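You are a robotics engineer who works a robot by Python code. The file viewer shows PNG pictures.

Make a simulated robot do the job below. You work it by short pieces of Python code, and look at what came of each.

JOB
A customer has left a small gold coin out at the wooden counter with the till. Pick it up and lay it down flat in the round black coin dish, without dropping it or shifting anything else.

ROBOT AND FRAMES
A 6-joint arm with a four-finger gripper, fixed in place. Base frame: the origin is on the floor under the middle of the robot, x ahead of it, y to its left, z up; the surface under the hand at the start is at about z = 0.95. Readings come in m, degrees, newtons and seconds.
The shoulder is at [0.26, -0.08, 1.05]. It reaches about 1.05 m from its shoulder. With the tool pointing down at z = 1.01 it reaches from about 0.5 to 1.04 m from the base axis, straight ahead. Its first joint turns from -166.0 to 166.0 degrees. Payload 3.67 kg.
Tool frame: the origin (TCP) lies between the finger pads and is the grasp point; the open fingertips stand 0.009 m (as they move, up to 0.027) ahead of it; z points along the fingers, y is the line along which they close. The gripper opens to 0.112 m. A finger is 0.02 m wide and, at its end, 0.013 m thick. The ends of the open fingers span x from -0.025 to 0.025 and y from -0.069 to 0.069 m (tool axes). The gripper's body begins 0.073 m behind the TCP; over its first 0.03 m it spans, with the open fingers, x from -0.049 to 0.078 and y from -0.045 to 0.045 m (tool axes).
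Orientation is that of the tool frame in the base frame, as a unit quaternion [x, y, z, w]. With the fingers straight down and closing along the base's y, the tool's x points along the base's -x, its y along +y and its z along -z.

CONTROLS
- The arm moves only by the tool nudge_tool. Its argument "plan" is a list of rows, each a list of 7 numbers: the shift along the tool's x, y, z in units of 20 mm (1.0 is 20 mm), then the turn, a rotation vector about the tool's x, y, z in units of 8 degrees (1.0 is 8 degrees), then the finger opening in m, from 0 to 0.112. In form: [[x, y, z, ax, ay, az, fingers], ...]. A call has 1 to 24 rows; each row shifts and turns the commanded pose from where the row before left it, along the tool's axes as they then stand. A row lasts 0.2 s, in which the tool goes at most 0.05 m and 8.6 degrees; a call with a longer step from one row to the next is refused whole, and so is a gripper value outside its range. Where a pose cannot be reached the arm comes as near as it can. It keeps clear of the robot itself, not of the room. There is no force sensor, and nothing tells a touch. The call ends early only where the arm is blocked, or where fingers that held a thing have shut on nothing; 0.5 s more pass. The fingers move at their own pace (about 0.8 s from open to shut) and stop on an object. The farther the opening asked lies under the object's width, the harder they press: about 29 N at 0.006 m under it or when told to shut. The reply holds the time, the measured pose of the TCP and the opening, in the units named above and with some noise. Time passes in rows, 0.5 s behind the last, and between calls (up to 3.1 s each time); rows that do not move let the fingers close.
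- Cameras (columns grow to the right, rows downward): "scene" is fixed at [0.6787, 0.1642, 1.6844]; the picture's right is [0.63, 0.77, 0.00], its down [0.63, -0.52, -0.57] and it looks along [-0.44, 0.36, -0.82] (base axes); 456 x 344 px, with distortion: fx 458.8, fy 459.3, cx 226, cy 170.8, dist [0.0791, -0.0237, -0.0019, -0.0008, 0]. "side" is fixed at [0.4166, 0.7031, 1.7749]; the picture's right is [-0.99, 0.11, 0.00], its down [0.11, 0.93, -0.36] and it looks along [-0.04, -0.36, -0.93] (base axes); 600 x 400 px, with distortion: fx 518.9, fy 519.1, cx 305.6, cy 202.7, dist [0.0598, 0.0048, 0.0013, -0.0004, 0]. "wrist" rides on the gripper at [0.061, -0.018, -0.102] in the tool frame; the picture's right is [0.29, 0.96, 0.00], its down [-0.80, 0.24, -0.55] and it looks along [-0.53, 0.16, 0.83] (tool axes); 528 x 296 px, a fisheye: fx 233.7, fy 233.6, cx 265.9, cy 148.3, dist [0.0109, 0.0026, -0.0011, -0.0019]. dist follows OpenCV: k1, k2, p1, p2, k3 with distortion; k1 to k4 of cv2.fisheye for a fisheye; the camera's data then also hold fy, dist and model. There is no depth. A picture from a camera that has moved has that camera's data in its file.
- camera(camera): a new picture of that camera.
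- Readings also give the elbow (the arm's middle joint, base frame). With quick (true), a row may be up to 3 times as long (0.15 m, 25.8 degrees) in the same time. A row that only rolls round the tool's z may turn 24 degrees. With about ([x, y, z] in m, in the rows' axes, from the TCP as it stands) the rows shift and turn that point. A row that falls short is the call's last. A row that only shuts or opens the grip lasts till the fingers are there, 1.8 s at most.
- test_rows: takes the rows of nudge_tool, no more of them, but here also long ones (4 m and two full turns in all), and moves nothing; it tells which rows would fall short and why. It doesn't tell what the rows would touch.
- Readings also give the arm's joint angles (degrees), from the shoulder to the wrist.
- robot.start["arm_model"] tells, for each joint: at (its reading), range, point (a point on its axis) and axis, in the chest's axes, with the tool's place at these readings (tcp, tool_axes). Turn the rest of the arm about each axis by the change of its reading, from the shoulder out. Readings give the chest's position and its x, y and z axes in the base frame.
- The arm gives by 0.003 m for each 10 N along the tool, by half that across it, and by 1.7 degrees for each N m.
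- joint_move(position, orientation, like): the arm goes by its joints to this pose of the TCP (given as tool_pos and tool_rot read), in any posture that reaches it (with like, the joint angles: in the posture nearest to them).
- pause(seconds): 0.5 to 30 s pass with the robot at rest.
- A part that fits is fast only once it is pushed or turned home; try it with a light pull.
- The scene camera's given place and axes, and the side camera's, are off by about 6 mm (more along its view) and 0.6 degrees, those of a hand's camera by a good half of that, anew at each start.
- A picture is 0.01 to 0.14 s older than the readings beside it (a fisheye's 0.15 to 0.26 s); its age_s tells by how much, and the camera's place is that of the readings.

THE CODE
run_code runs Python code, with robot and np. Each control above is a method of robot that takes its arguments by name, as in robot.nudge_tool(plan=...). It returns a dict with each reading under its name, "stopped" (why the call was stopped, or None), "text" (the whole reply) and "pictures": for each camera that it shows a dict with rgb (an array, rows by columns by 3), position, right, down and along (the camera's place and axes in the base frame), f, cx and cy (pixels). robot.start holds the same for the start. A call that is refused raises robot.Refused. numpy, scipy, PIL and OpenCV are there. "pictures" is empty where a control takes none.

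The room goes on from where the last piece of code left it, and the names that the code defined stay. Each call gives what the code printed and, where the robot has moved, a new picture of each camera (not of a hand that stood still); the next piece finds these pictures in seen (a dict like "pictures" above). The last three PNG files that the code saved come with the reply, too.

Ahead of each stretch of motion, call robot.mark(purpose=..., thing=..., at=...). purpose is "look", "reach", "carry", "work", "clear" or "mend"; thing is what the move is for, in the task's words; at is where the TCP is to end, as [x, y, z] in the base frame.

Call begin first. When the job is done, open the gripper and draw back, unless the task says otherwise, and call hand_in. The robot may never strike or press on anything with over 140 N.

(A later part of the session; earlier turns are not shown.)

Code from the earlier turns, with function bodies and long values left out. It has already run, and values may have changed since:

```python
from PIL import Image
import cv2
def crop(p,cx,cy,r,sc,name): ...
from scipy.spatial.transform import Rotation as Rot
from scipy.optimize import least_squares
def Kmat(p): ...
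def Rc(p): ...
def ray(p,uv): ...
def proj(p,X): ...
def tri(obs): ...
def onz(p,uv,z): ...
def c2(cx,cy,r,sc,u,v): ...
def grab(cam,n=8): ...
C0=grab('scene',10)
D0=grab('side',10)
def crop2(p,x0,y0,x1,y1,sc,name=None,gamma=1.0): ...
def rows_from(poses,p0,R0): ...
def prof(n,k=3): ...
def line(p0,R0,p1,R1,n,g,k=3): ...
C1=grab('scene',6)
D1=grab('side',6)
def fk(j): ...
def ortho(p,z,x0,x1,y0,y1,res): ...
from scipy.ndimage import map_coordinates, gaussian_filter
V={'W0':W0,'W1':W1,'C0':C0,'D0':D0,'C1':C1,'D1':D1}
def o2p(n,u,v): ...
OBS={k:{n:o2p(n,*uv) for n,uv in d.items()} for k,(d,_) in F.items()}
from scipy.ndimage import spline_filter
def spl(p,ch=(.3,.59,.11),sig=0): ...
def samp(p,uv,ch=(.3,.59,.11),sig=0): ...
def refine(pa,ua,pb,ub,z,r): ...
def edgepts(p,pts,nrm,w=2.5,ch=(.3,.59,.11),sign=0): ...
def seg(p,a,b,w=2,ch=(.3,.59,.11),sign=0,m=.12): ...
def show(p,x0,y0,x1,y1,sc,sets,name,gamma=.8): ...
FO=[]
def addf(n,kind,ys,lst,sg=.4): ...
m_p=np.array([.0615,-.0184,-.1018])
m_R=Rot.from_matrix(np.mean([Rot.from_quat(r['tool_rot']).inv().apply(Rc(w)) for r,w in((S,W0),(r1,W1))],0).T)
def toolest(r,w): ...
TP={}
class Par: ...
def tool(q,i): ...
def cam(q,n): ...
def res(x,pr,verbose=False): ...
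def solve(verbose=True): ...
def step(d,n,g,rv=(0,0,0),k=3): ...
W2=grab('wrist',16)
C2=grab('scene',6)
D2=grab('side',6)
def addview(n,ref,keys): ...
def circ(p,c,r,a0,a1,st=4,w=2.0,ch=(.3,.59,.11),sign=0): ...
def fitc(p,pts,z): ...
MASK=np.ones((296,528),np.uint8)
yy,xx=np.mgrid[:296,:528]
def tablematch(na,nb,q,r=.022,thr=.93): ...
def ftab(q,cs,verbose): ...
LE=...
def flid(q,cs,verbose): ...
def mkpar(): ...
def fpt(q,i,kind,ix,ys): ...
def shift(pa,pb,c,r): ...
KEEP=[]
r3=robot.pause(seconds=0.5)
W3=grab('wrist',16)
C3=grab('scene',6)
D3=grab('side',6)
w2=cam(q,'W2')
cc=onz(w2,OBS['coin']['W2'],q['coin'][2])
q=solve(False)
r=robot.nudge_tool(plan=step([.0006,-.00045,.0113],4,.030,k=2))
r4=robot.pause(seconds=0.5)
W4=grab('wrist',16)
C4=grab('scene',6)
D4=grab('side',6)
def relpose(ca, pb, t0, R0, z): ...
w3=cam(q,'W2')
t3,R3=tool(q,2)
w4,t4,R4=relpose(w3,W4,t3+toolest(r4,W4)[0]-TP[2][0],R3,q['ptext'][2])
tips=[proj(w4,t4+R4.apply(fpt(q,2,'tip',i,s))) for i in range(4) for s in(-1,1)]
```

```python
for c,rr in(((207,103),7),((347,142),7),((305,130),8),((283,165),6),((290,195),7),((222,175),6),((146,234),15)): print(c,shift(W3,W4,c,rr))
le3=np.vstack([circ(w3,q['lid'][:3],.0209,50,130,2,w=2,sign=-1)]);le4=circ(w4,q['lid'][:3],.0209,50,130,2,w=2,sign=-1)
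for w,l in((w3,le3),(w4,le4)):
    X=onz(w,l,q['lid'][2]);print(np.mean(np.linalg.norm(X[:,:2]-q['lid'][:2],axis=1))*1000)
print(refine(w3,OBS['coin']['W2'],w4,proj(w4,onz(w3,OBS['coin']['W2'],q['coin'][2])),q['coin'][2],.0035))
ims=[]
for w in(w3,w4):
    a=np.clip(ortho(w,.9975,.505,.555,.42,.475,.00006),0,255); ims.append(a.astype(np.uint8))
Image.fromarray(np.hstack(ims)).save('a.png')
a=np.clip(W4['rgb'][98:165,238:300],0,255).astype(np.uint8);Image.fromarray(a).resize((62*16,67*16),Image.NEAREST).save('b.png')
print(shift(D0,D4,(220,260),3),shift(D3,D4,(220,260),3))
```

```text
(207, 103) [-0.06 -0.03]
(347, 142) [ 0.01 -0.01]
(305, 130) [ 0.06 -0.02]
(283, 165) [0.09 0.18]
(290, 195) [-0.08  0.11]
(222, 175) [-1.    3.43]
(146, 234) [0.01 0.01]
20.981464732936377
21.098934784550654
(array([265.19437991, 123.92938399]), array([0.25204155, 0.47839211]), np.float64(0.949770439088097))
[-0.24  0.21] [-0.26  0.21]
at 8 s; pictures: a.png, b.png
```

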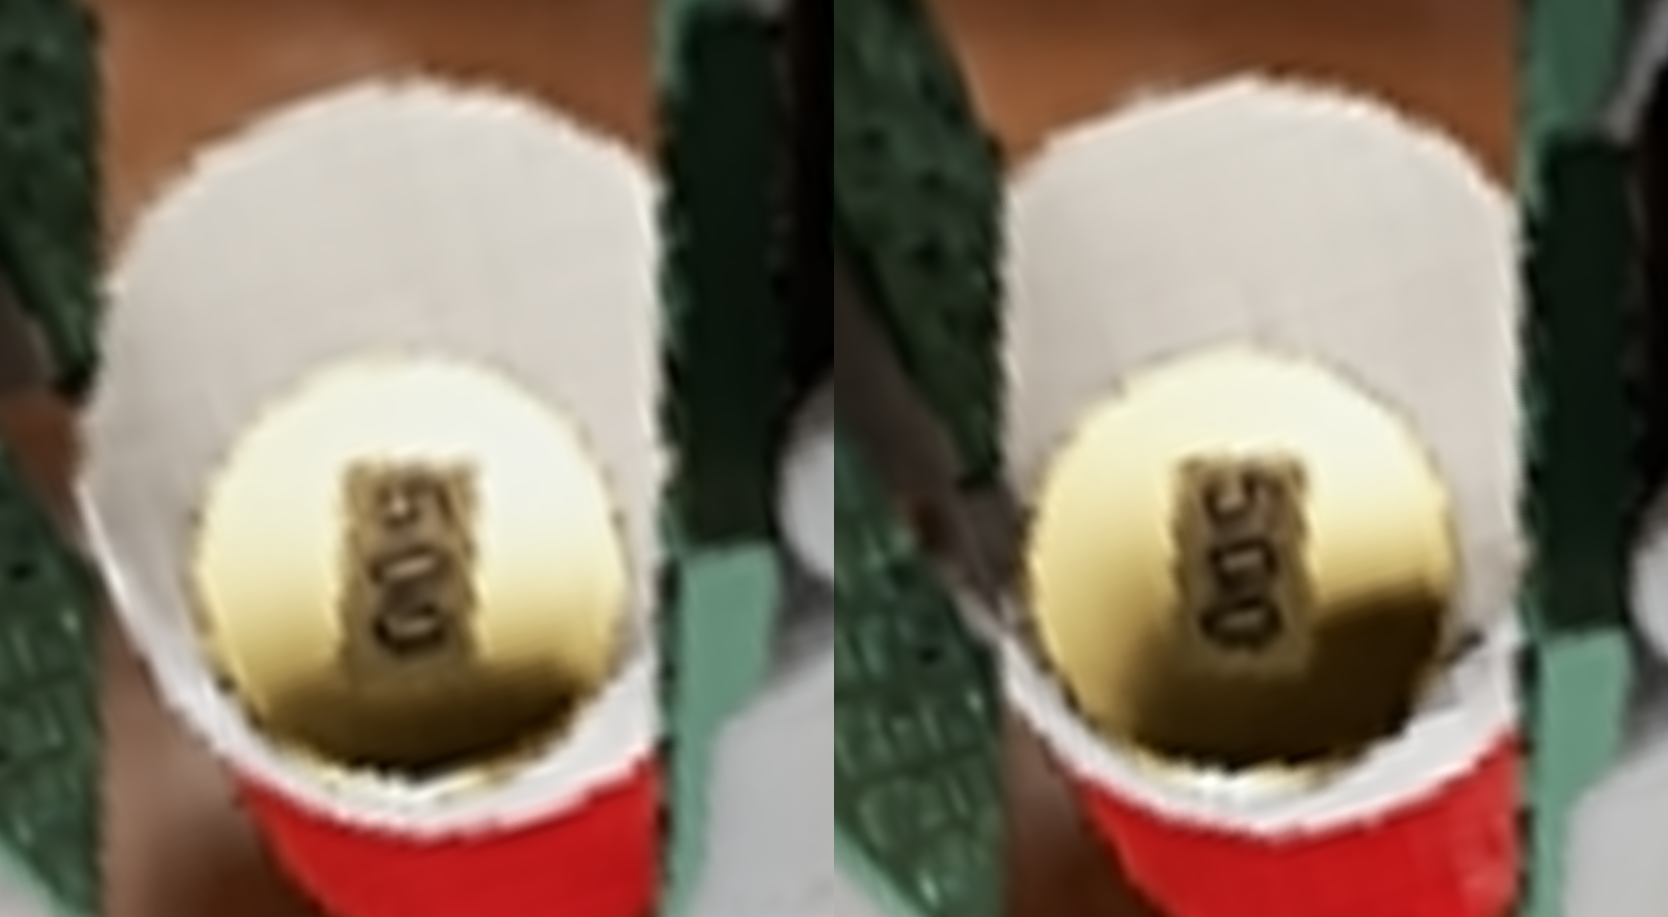

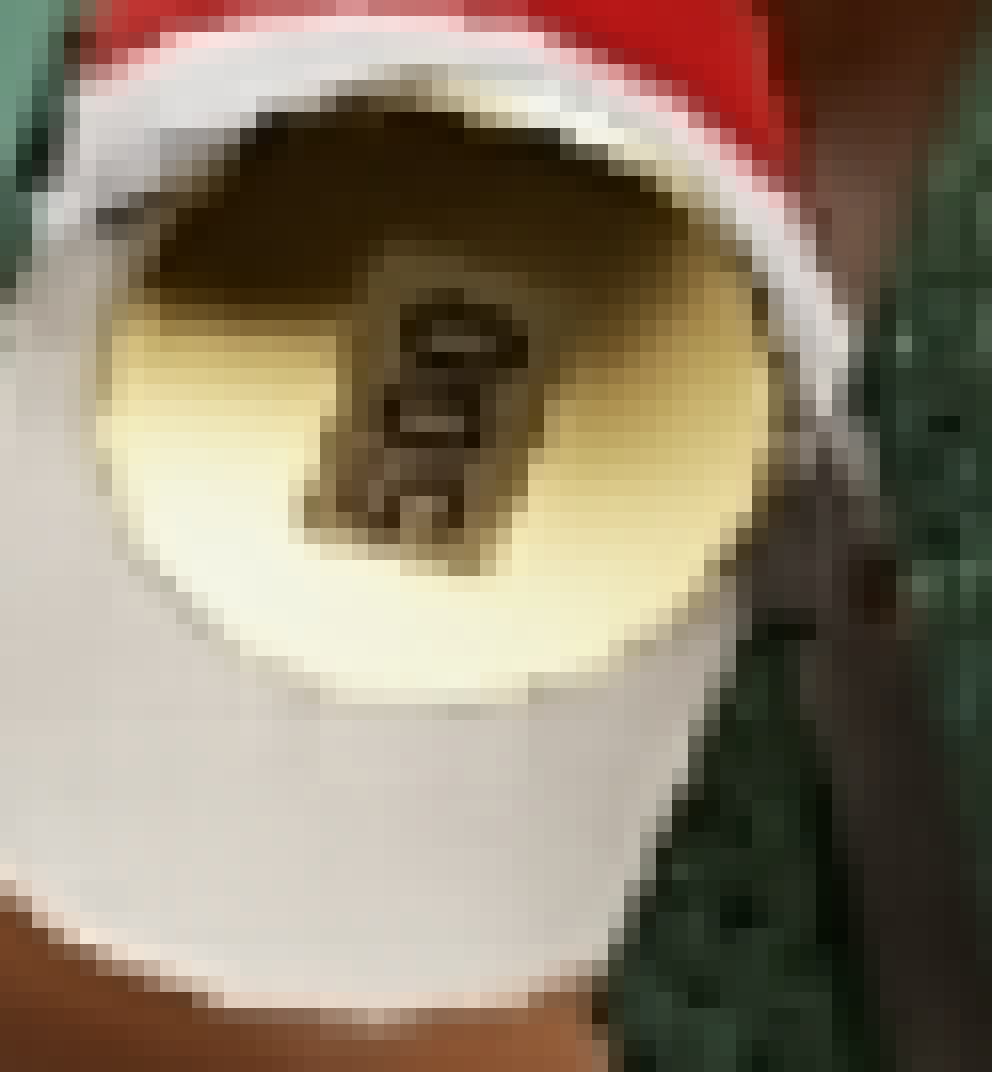

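```python
Image.fromarray(np.hstack([crop2(p,180,120,330,240,6,None,.6) for p in(W3,W4)])).save('a.png')
Image.fromarray(np.hstack([crop2(p,195,235,245,275,12,None,.8) for p in(D0,D3,D4)])).save('b.png')
for p in (D0,D1,D3,D4):
    e=circ(dict(cam(q,'D0'),rgb=p['rgb']),[.530,.4497,.9497],.0205,80,170,6,w=2.5,ch=(1,-1.5,0),sign=-1);print(len(e),e.mean(0))
for w in (w3,w4):
    e=circ(w,[.530,.4497,.9497],.0205,225,310,3,w=3,ch=(1,-1.5,0),sign=-1);print(len(e),onz(w,e,.9497).mean(0),fitc(w,e,.9497))
```

```text
15 [225.65198264 259.0567271 ]
15 [225.6590113  259.04798936]
15 [225.66537295 259.04845138]
15 [225.75188792 259.15317348]
29 [0.52898299 0.43240026 0.9497    ] (array([529.4369766 , 452.01422806,  21.20940985]), np.float64(0.21843697338220253))
29 [0.52897637 0.43245426 0.9497    ] (array([529.3260802 , 450.37651642,  19.62835457]), np.float64(0.30291384078044825))
at 8 s; pictures: a.png, b.png
```

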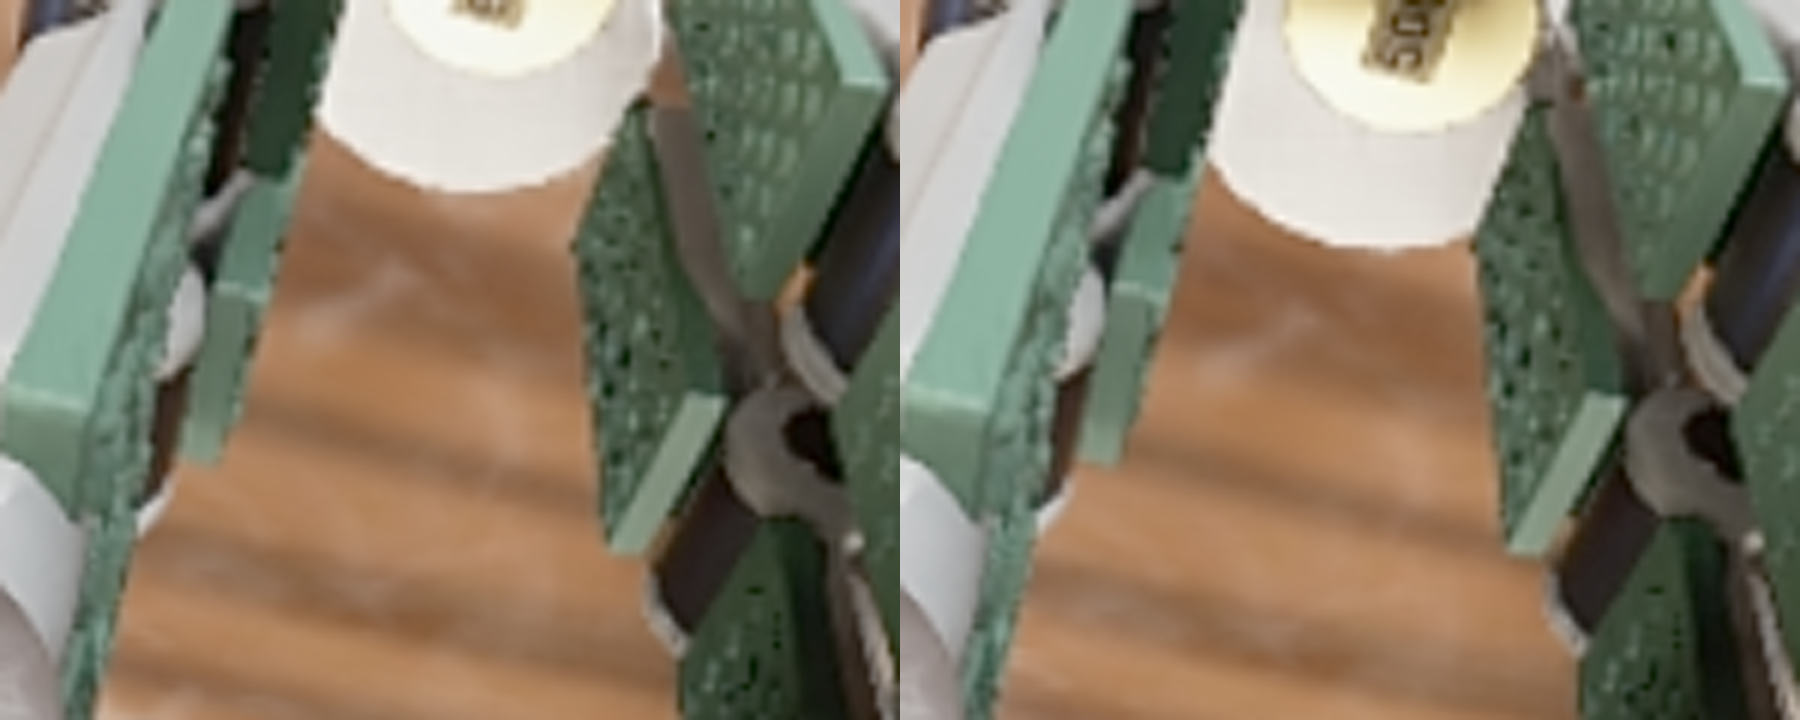

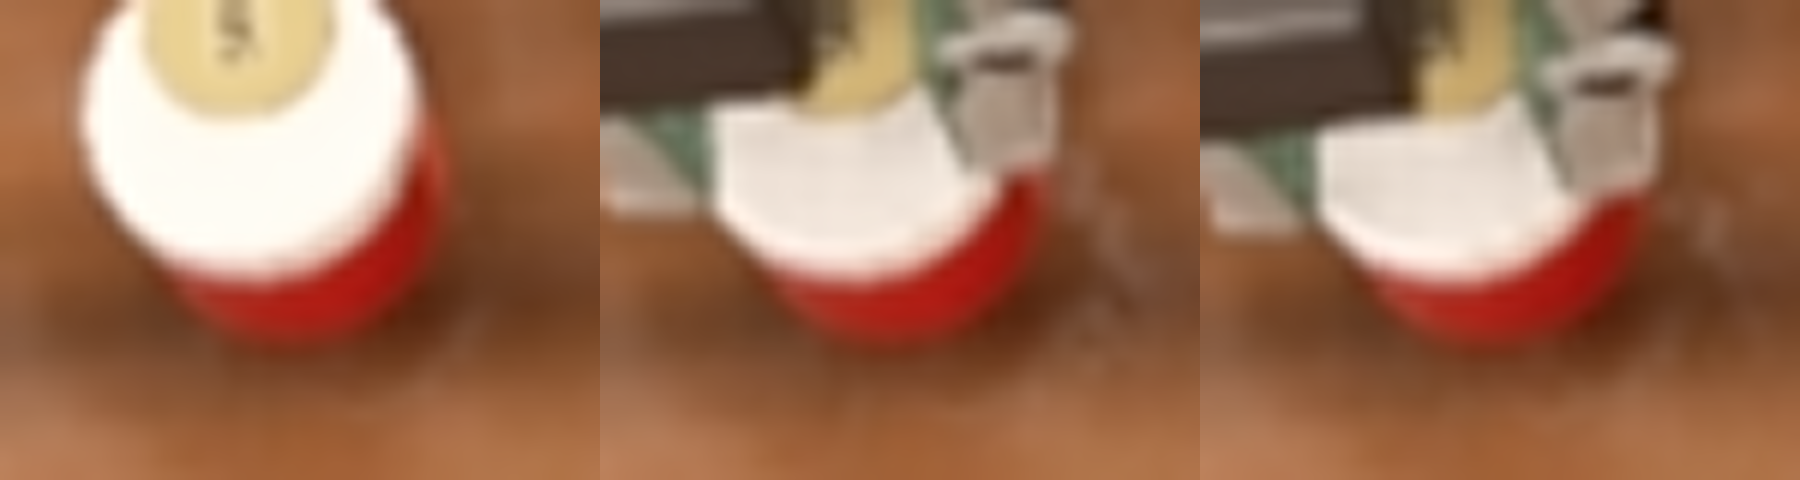

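```python
def diffim(a,b,x0,y0,x1,y1,sc,g=4):
    d=np.clip(128+g*(b['rgb']-a['rgb'])[y0:y1,x0:x1],0,255).astype(np.uint8);return cv2.resize(d,None,fx=sc,fy=sc,interpolation=cv2.INTER_NEAREST)
Image.fromarray(np.hstack([diffim(D2,D3,195,235,245,275,14),diffim(D3,D4,195,235,245,275,14)])).save('a.png')
Image.fromarray(np.hstack([diffim(W2,W3,160,60,390,250,4),diffim(W3,W4,160,60,390,250,4)])).save('b.png')
for p in (D0,D1,D2,D3,D4):
    e=circ(dict(cam(q,'D0'),rgb=p['rgb']),[.530,.4497,.990],.021,85,140,4,w=2.5,ch=(0,1,0),sign=-1);print(len(e),e.mean(0))
for c,rr in(((207,103),6),((347,142),6),((305,130),7),((282,170),4),((289,198),4),((206,150),6),((340,195),10),((214,182),3),((312,193),5),((308,225),8)): print(c,shift(W2,W3,c,rr),shift(W3,W4,c,rr))
```

```text
14 [221.29891004 255.77436212]
14 [221.29982242 255.77781504]
14 [221.29890002 255.78150019]
14 [221.30333208 255.79054516]
14 [221.36322665 255.90905157]
(207, 103) [-0. -0.] [-0.07 -0.03]
(347, 142) [-0.  0.] [ 0.   -0.01]
(305, 130) [ 0.01 -0.02] [ 0.12 -0.02]
(282, 170) [-0.05 -0.03] [0.01 0.2 ]
(289, 198) [-0.   -0.02] [ 0.05 -0.1 ]
(206, 150) [-0.03  0.08] [ 0.01 -0.08]
(340, 195) [ 0.   -0.02] [0.07 0.05]
(214, 182) [ 0.03 -0.07] [-0.01  0.1 ]
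(312, 193) [ 0.01 -0.01] [-0.03 -0.16]
(308, 225) [0.   0.03] [-0.03  0.06]
at 8 s; pictures: a.png, b.png
```

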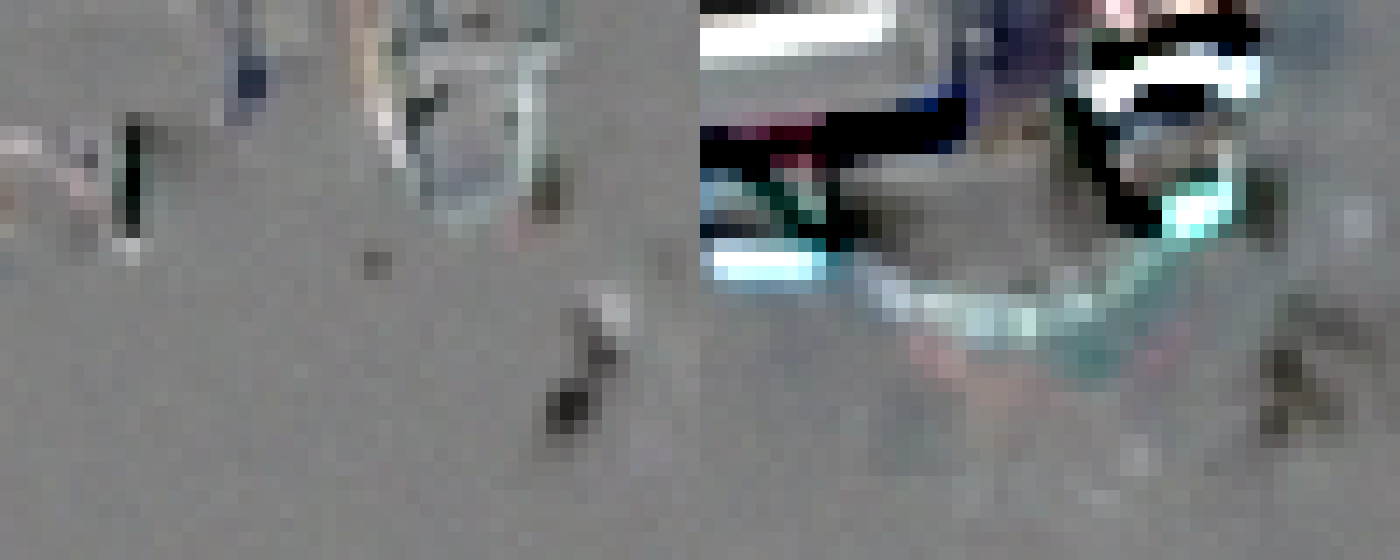

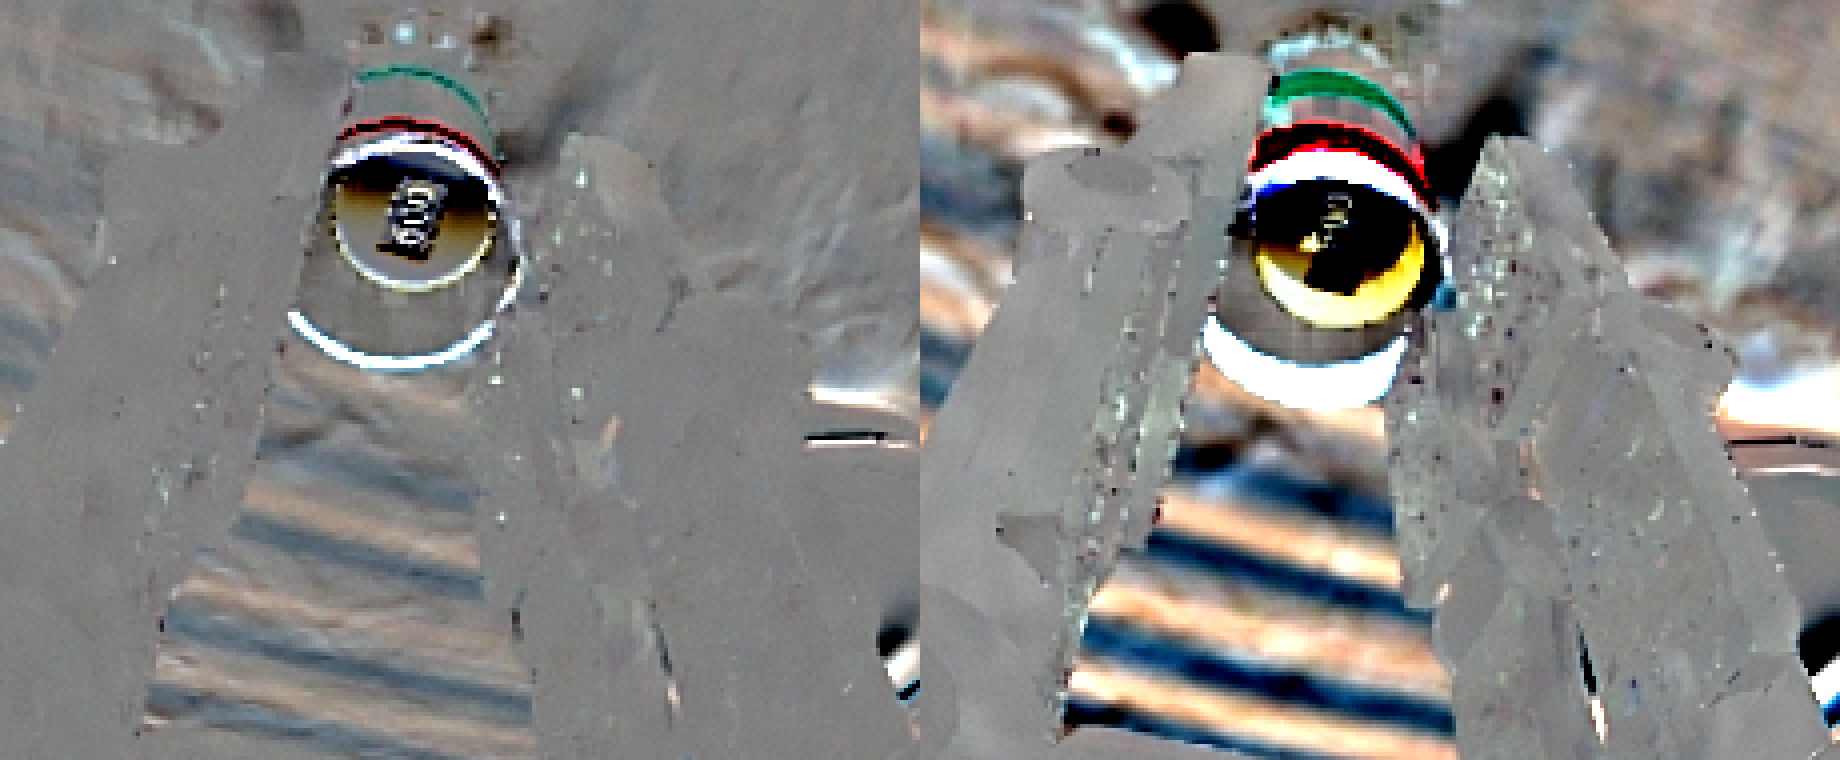

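```python
robot.mark(purpose='reach',thing='small gold coin',at=[0.531,0.4405,1.025])
r5=robot.nudge_tool(plan=[[0,0,0,0,0,0,.0205]]*2); print(r5['text'])
W5=grab('wrist',16);C5=grab('scene',6);D5=grab('side',6)
w5,t5,R5=relpose(w4,W5,t4,R4,q['ptext'][2])
print('moved',R4.inv().apply(t5-t4)*1000,np.degrees((R4.inv()*R5).as_rotvec()))
show(W5,220,70,310,170,12,[proj(w5,q['coin'])],'a.png',1.0)
crop2(D5,180,205,255,280,12,'b.png',0.8);crop2(C5,260,230,335,305,12,'c.png',0.8);
```

```text
clock: 8.7
tool_pos: [0.5294, 0.441, 1.0256]
tool_rot: [0.709, -0.705, -0.001, -0.001]
finger_gap: 0.021
joint angles: [-69.3, 27.5, 0.0, 90.9, -0.1, 61.4, -20.8]
elbow: [0.3445, 0.1369, 1.407]
joints allow a turn about the tool's z of: [190.0, -150.0]
chest position: [0.2604, 0.0007, 1.0491]
chest axes: [[1.0, 0.0, -0.0011], [0.0, 1.0, -0.0008], [0.0011, 0.0008, 1.0]]
moved [-0.23022005 -0.24727517 -1.44376855] [ 0.30943222 -0.1025534  -0.04735332]
at 9 s; pictures: scene, wrist, side, a.png, b.png, c.png
```

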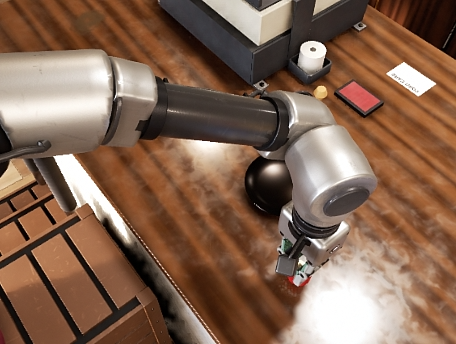

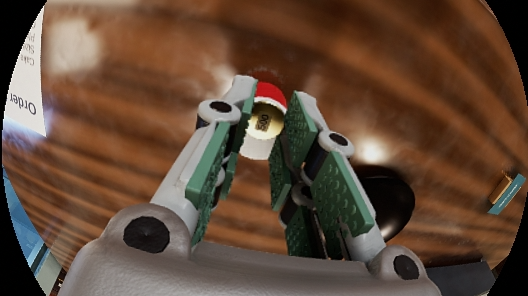

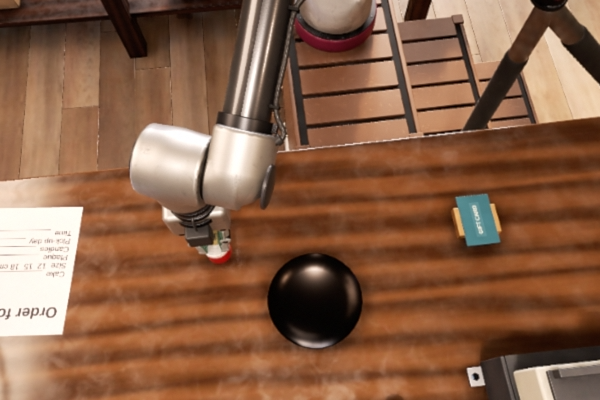

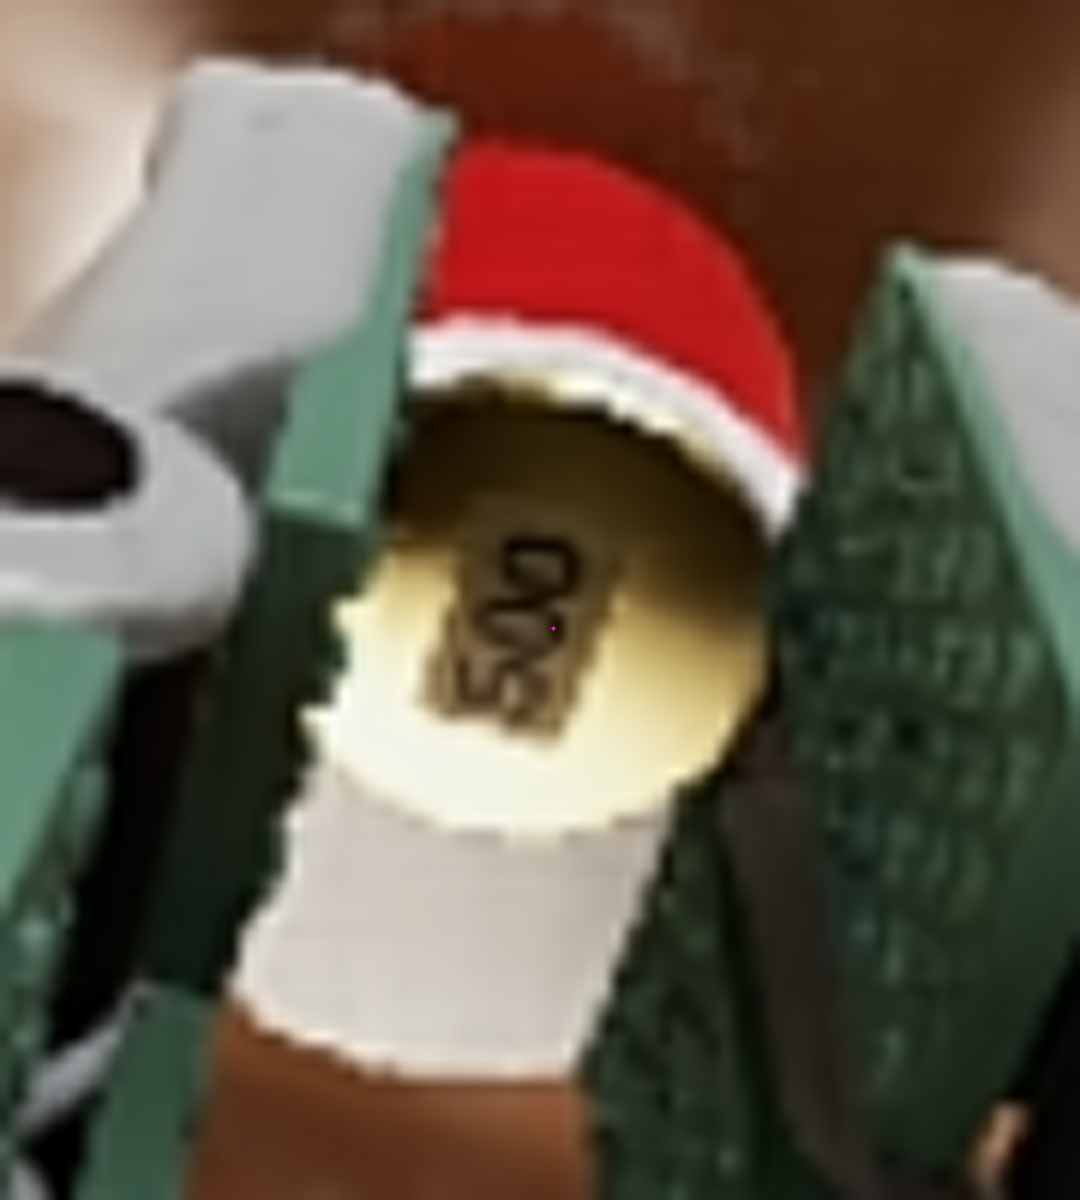

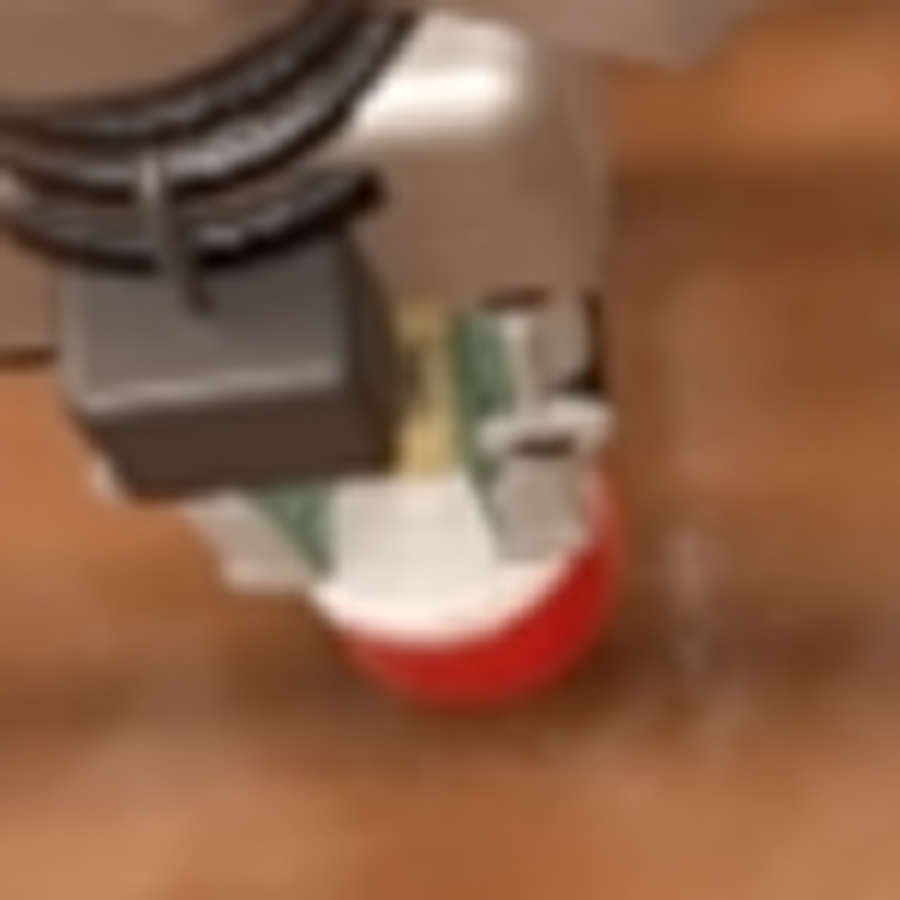

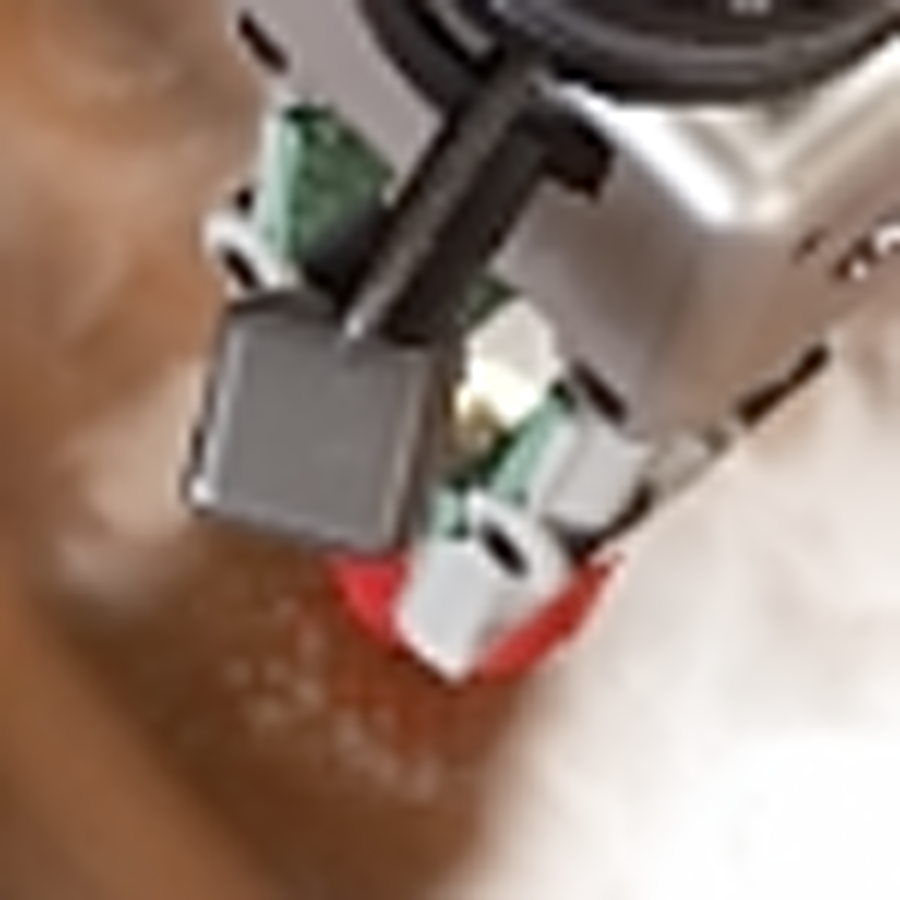

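```python
r6=robot.pause(seconds=0.5); print(r6['text'])
W6=grab('wrist',24);C6=grab('scene',6);D6=grab('side',6)
w6,t6,R6=relpose(w4,W6,t5,R5,q['ptext'][2])
print('moved',R4.inv().apply(t6-t4)*1000,np.degrees((R4.inv()*R6).as_rotvec()))
print(toolest(r6,W6)[2]-toolest(r4,W4)[2])
for p in (D0,D3,D4,D5,D6):
    c=dict(cam(q,'D0'),rgb=p['rgb'])
    print([circ(c,[.530,.4497,.990],.021,a,b,4,w=2.5,ch=(0,1,0),sign=-1).mean(0).round(2) for a,b in((75,105),(115,145))],circ(c,[.530,.4497,.9497],.0205,80,170,6,w=2.5,ch=(1,-1.5,0),sign=-1).mean(0).round(2))
q['g3']=np.array([.0103]);q['gc3']=np.array([0.])
tips=[proj(w6,t6+R6.apply(fpt(q,3,'tip',i,s))) for i in range(4) for s in(-1,1)]
uc=refine(w4,np.array([265.19,123.93]),w6,np.array([263.1,121.9]),q['coin'][2],.004);print(uc)
cc=onz(w6,uc[0],q['coin'][2]);print(cc,R6.inv().apply(cc-t6)*1000)
a=np.radians(np.arange(0,360,10));ring=proj(w6,cc+.01245*np.c_[np.cos(a),np.sin(a),0*a])
show(W6,235,75,305,165,14,[ring,tips],'a.png',.6)
a=(np.clip(W6['rgb'][98:150,255:300]/255,0,1)**.55*255).astype(np.uint8);Image.fromarray(a).resize((45*20,52*20),Image.NEAREST).save('b.png')
Image.fromarray(np.hstack([diffim(D3,D4,195,235,245,275,14),diffim(D3,D6,195,235,245,275,14)])).save('c.png')
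```

```text
clock: 9.2
tool_pos: [0.5294, 0.441, 1.0256]
tool_rot: [0.709, -0.705, -0.001, -0.001]
finger_gap: 0.021
joint angles: [-69.3, 27.5, 0.0, 90.9, -0.1, 61.4, -20.8]
elbow: [0.3445, 0.1369, 1.407]
chest position: [0.2604, 0.0007, 1.0491]
chest axes: [[1.0, 0.0, -0.0011], [0.0, 1.0, -0.0008], [0.0011, 0.0008, 1.0]]
moved [-0.2225519  -0.29441059 -1.46433127] [ 0.32436859 -0.09105919 -0.0461898 ]
[[-0.0014      0.0005      0.0005    ]
 [-0.00042938 -0.00030417  0.00172883]
 [ 0.00033167  0.00067044  0.0013329 ]]
[array([216.16, 257.48]), array([225.17, 253.53])] [225.65 259.06]
[array([216.16, 257.51]), array([225.18, 253.53])] [225.67 259.05]
[array([216.17, 257.63]), array([225.31, 253.65])] [225.75 259.15]
[array([216.15, 257.66]), array([225.05, 253.41])] [225.55 259.06]
[array([216.15, 257.62]), array([225.05, 253.41])] [225.54 259.06]
(array([263.33825452, 121.60014261]), array([ 0.23825452, -0.29985739]), np.float64(0.9516514911911268))
[0.53121812 0.44002355 0.99969265] [ 0.43585972 -0.07296751 27.01156418]
at 9 s; pictures: scene, wrist, side, a.png, b.png, c.png
```

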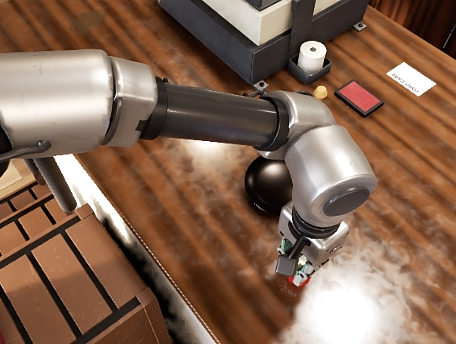

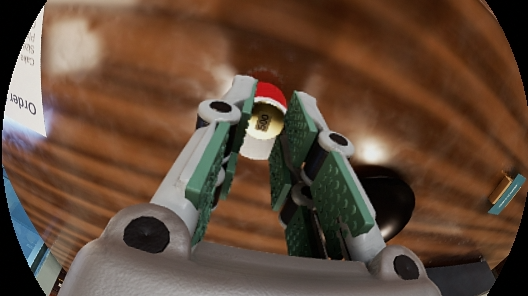

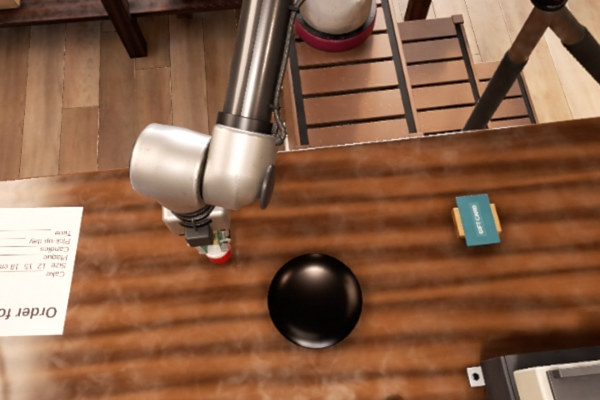

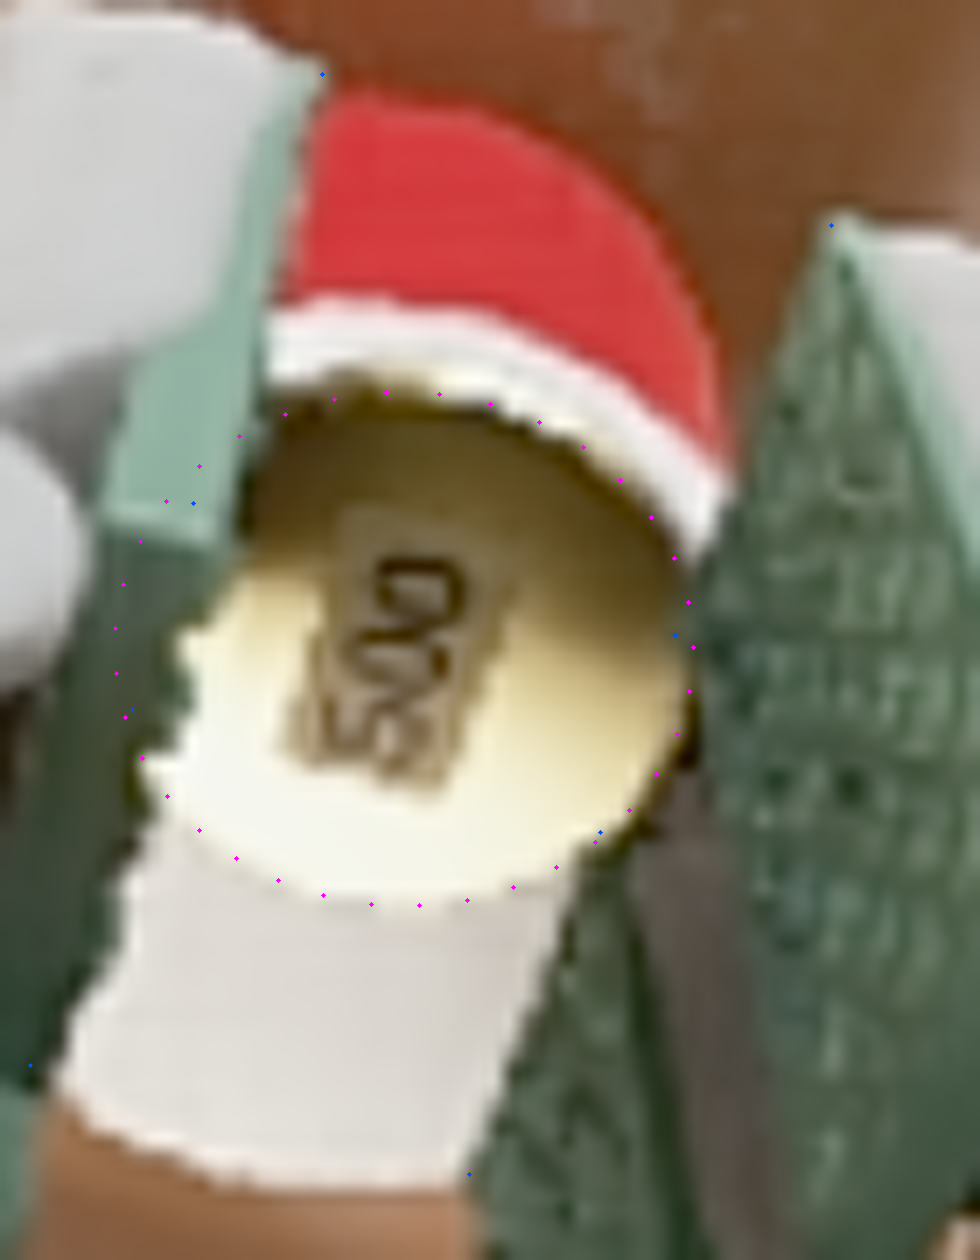

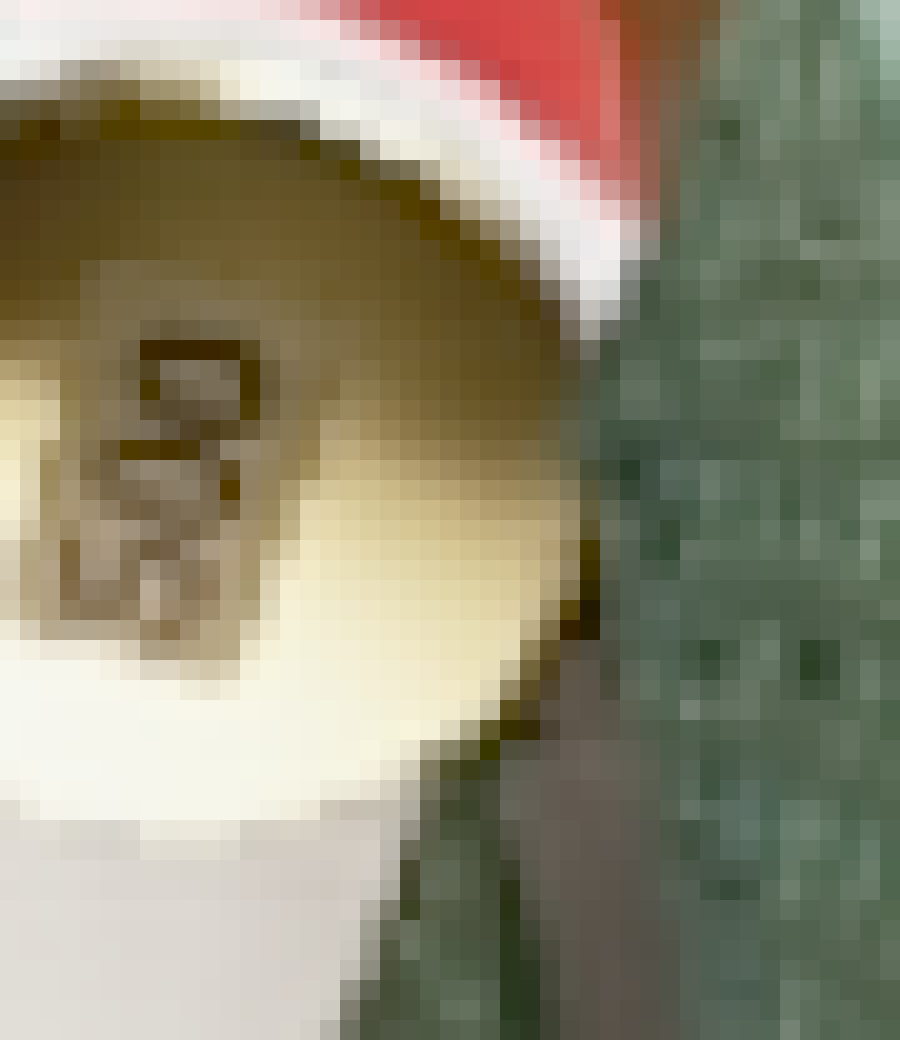

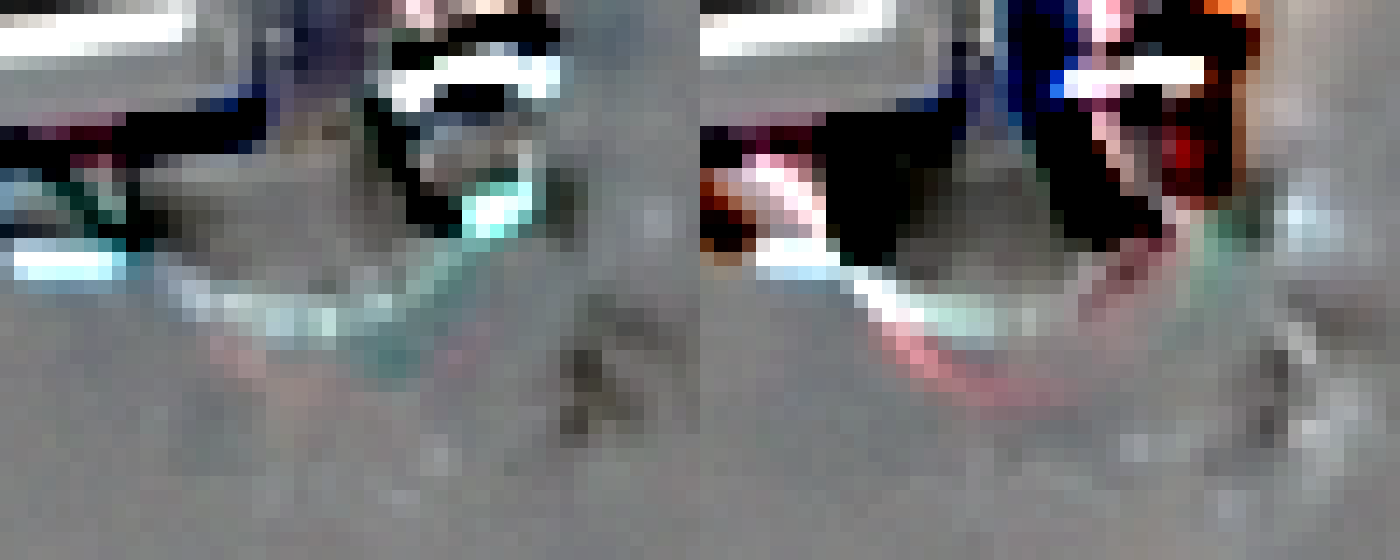

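```python
def look(tag=''):
    global wl,tl,Rl,Wl,Dl,Cl,rl
    rl=robot.pause(seconds=0.5); print({k:rl[k] for k in('clock','tool_pos','finger_gap','joint angles','chest position')},rl['chest axes'][2])
    Wl=grab('wrist',20);Dl=grab('side',6);Cl=grab('scene',4);KEEP.extend([Wl,Dl,Cl])
    wl,tl,Rl=relpose(w4,Wl,t4+toolest(rl,Wl)[0]-toolest(r4,W4)[0],R4,q['ptext'][2])
    print('vs. first touch pose (tool axes, mm)',(R4.inv().apply(tl-t4)*1000).round(2),np.degrees((R4.inv()*Rl).as_rotvec()).round(2),'tilt',Rl.as_matrix()[2].round(4))
    print('pins vs W6',shift(W6,Wl,(221,108),7),shift(W6,Wl,(339,140),7))
    c=dict(cam(q,'D0'),rgb=Dl['rgb']);print('lid edge',[circ(c,[.530,.4497,.990],.021,a,b,4,w=2.5,ch=(0,1,0),sign=-1).mean(0).round(2) for a,b in((75,105),(115,145))])
    u=refine(w6,uc[0],wl,proj(wl,cc),q['coin'][2],.004);print('coin px',u,'rel. TCP if on lid',(Rl.inv().apply(onz(wl,u[0],cc[2])-tl)*1000).round(2))
    a=np.radians(np.arange(0,360,10));show(Wl,225,70,310,165,12,[proj(wl,cc+.01265*np.c_[np.cos(a),np.sin(a),0*a])],'a.png',.7)
robot.mark(purpose='mend',thing='small gold coin',at=[0.531,0.4405,1.029])
r=robot.nudge_tool(plan=step([0,0,-.0055],2,.0205,k=1));print(r['stopped'],r['clock'])
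look();W7,w7,t7,R7=Wl,wl,tl,Rl
```

```text
None 9.9
{'clock': 10.4, 'tool_pos': [0.5311, 0.4414, 1.028], 'finger_gap': 0.0206, 'joint angles': [-69.4, 27.2, 0.0, 90.9, -0.2, 61.8, -20.7], 'chest position': [0.2606, 0.0009, 1.049]} [0.0013, 0.0011, 1.0]
vs. first touch pose (tool axes, mm) [ 0.19  0.44 -4.03] [ 0.31 -0.03 -0.02] tilt [ 8.0e-04 -2.3e-03 -1.0e+00]
pins vs W6 [0.25 0.08] [-0.4  -0.11]
lid edge [array([216.16, 257.65]), array([225.11, 253.48])]
coin px (array([262.2905626 , 120.48230543]), array([0.2715884 , 0.49587373]), np.float64(0.9796119448130652)) rel. TCP if on lid [-0.28 -0.55 29.58]
at 10 s; pictures: scene, wrist, side, a.png
```

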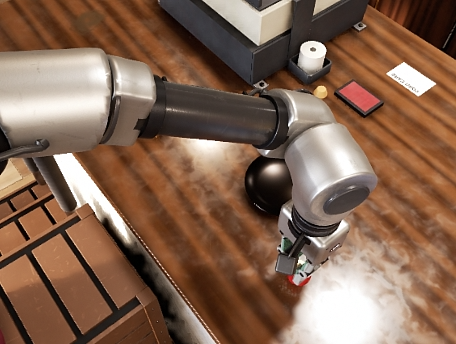

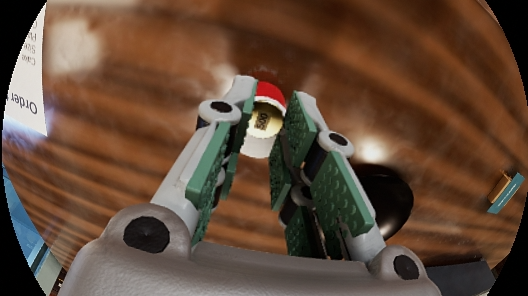

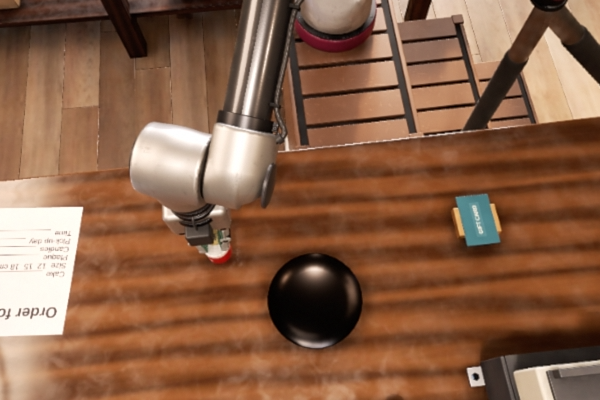

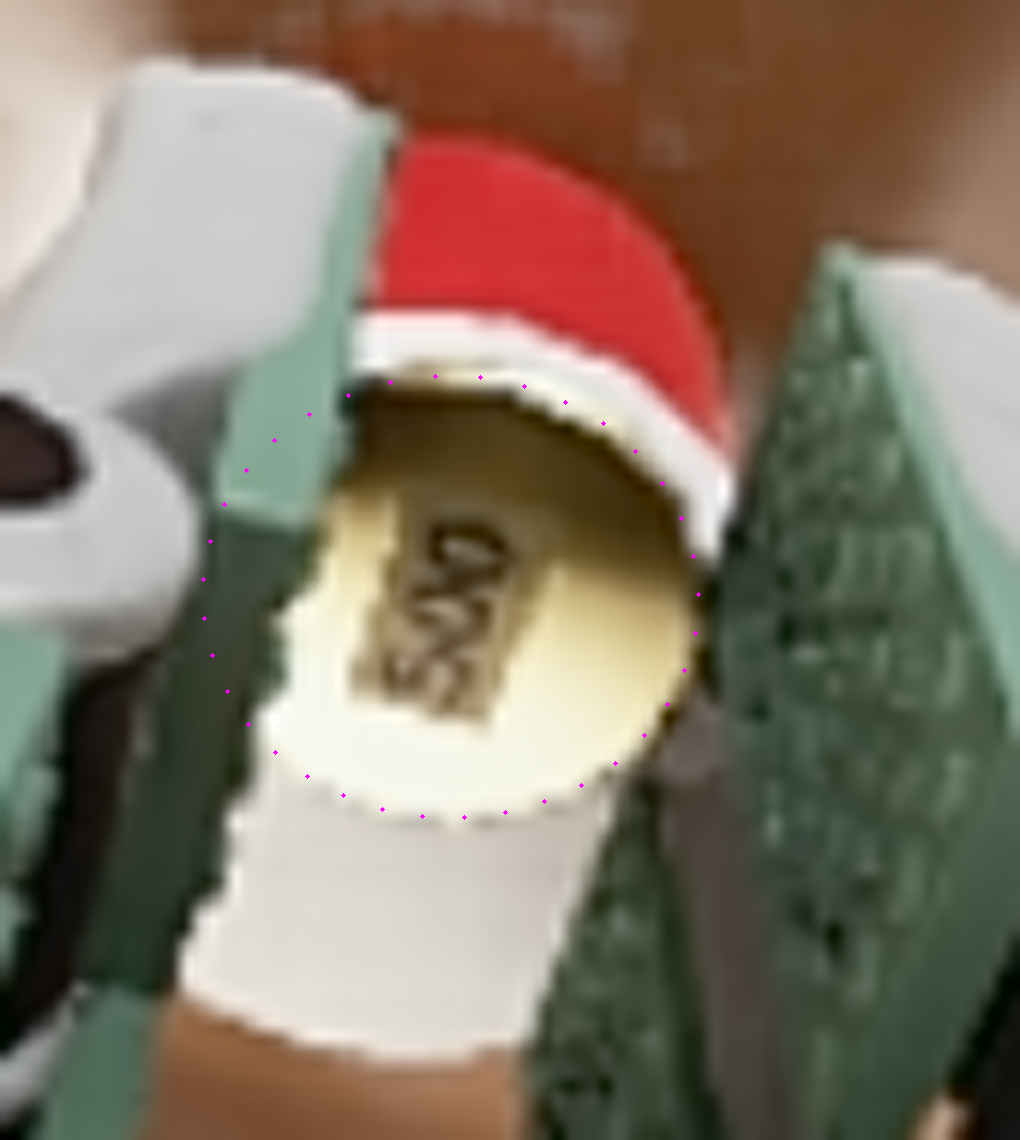

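```python
robot.mark(purpose='mend',thing='small gold coin',at=[0.531,0.4405,1.0253])
r=robot.nudge_tool(plan=[[0,0,0,0,0,0,.028]]+step([-.0001,-.0003,.0042],2,.028,k=1));print(r['stopped'],r['clock'])
look();W8,w8,t8,R8=Wl,wl,tl,Rl
```

```text
None 11.7
{'clock': 12.2, 'tool_pos': [0.5319, 0.44, 1.0242], 'finger_gap': 0.0285, 'joint angles': [-69.3, 27.5, 0.0, 91.0, -0.1, 61.4, -20.7], 'chest position': [0.2605, 0.0009, 1.049]} [0.0013, 0.0011, 1.0]
vs. first touch pose (tool axes, mm) [ 0.13 -0.04 -0.23] [ 0.26  0.04 -0.02] tilt [ 0.0021 -0.0014 -1.    ]
pins vs W6 [-10.73  -2.97] [8.05 2.23]
lid edge [array([216.16, 257.67]), array([225.17, 253.52])]
coin px (array([263.21955947, 123.47274521]), array([0.55871231, 0.46344318]), np.float64(0.9771977446044178)) rel. TCP if on lid [-0.19  0.05 25.78]
at 12 s; pictures: scene, wrist, side, a.png
```

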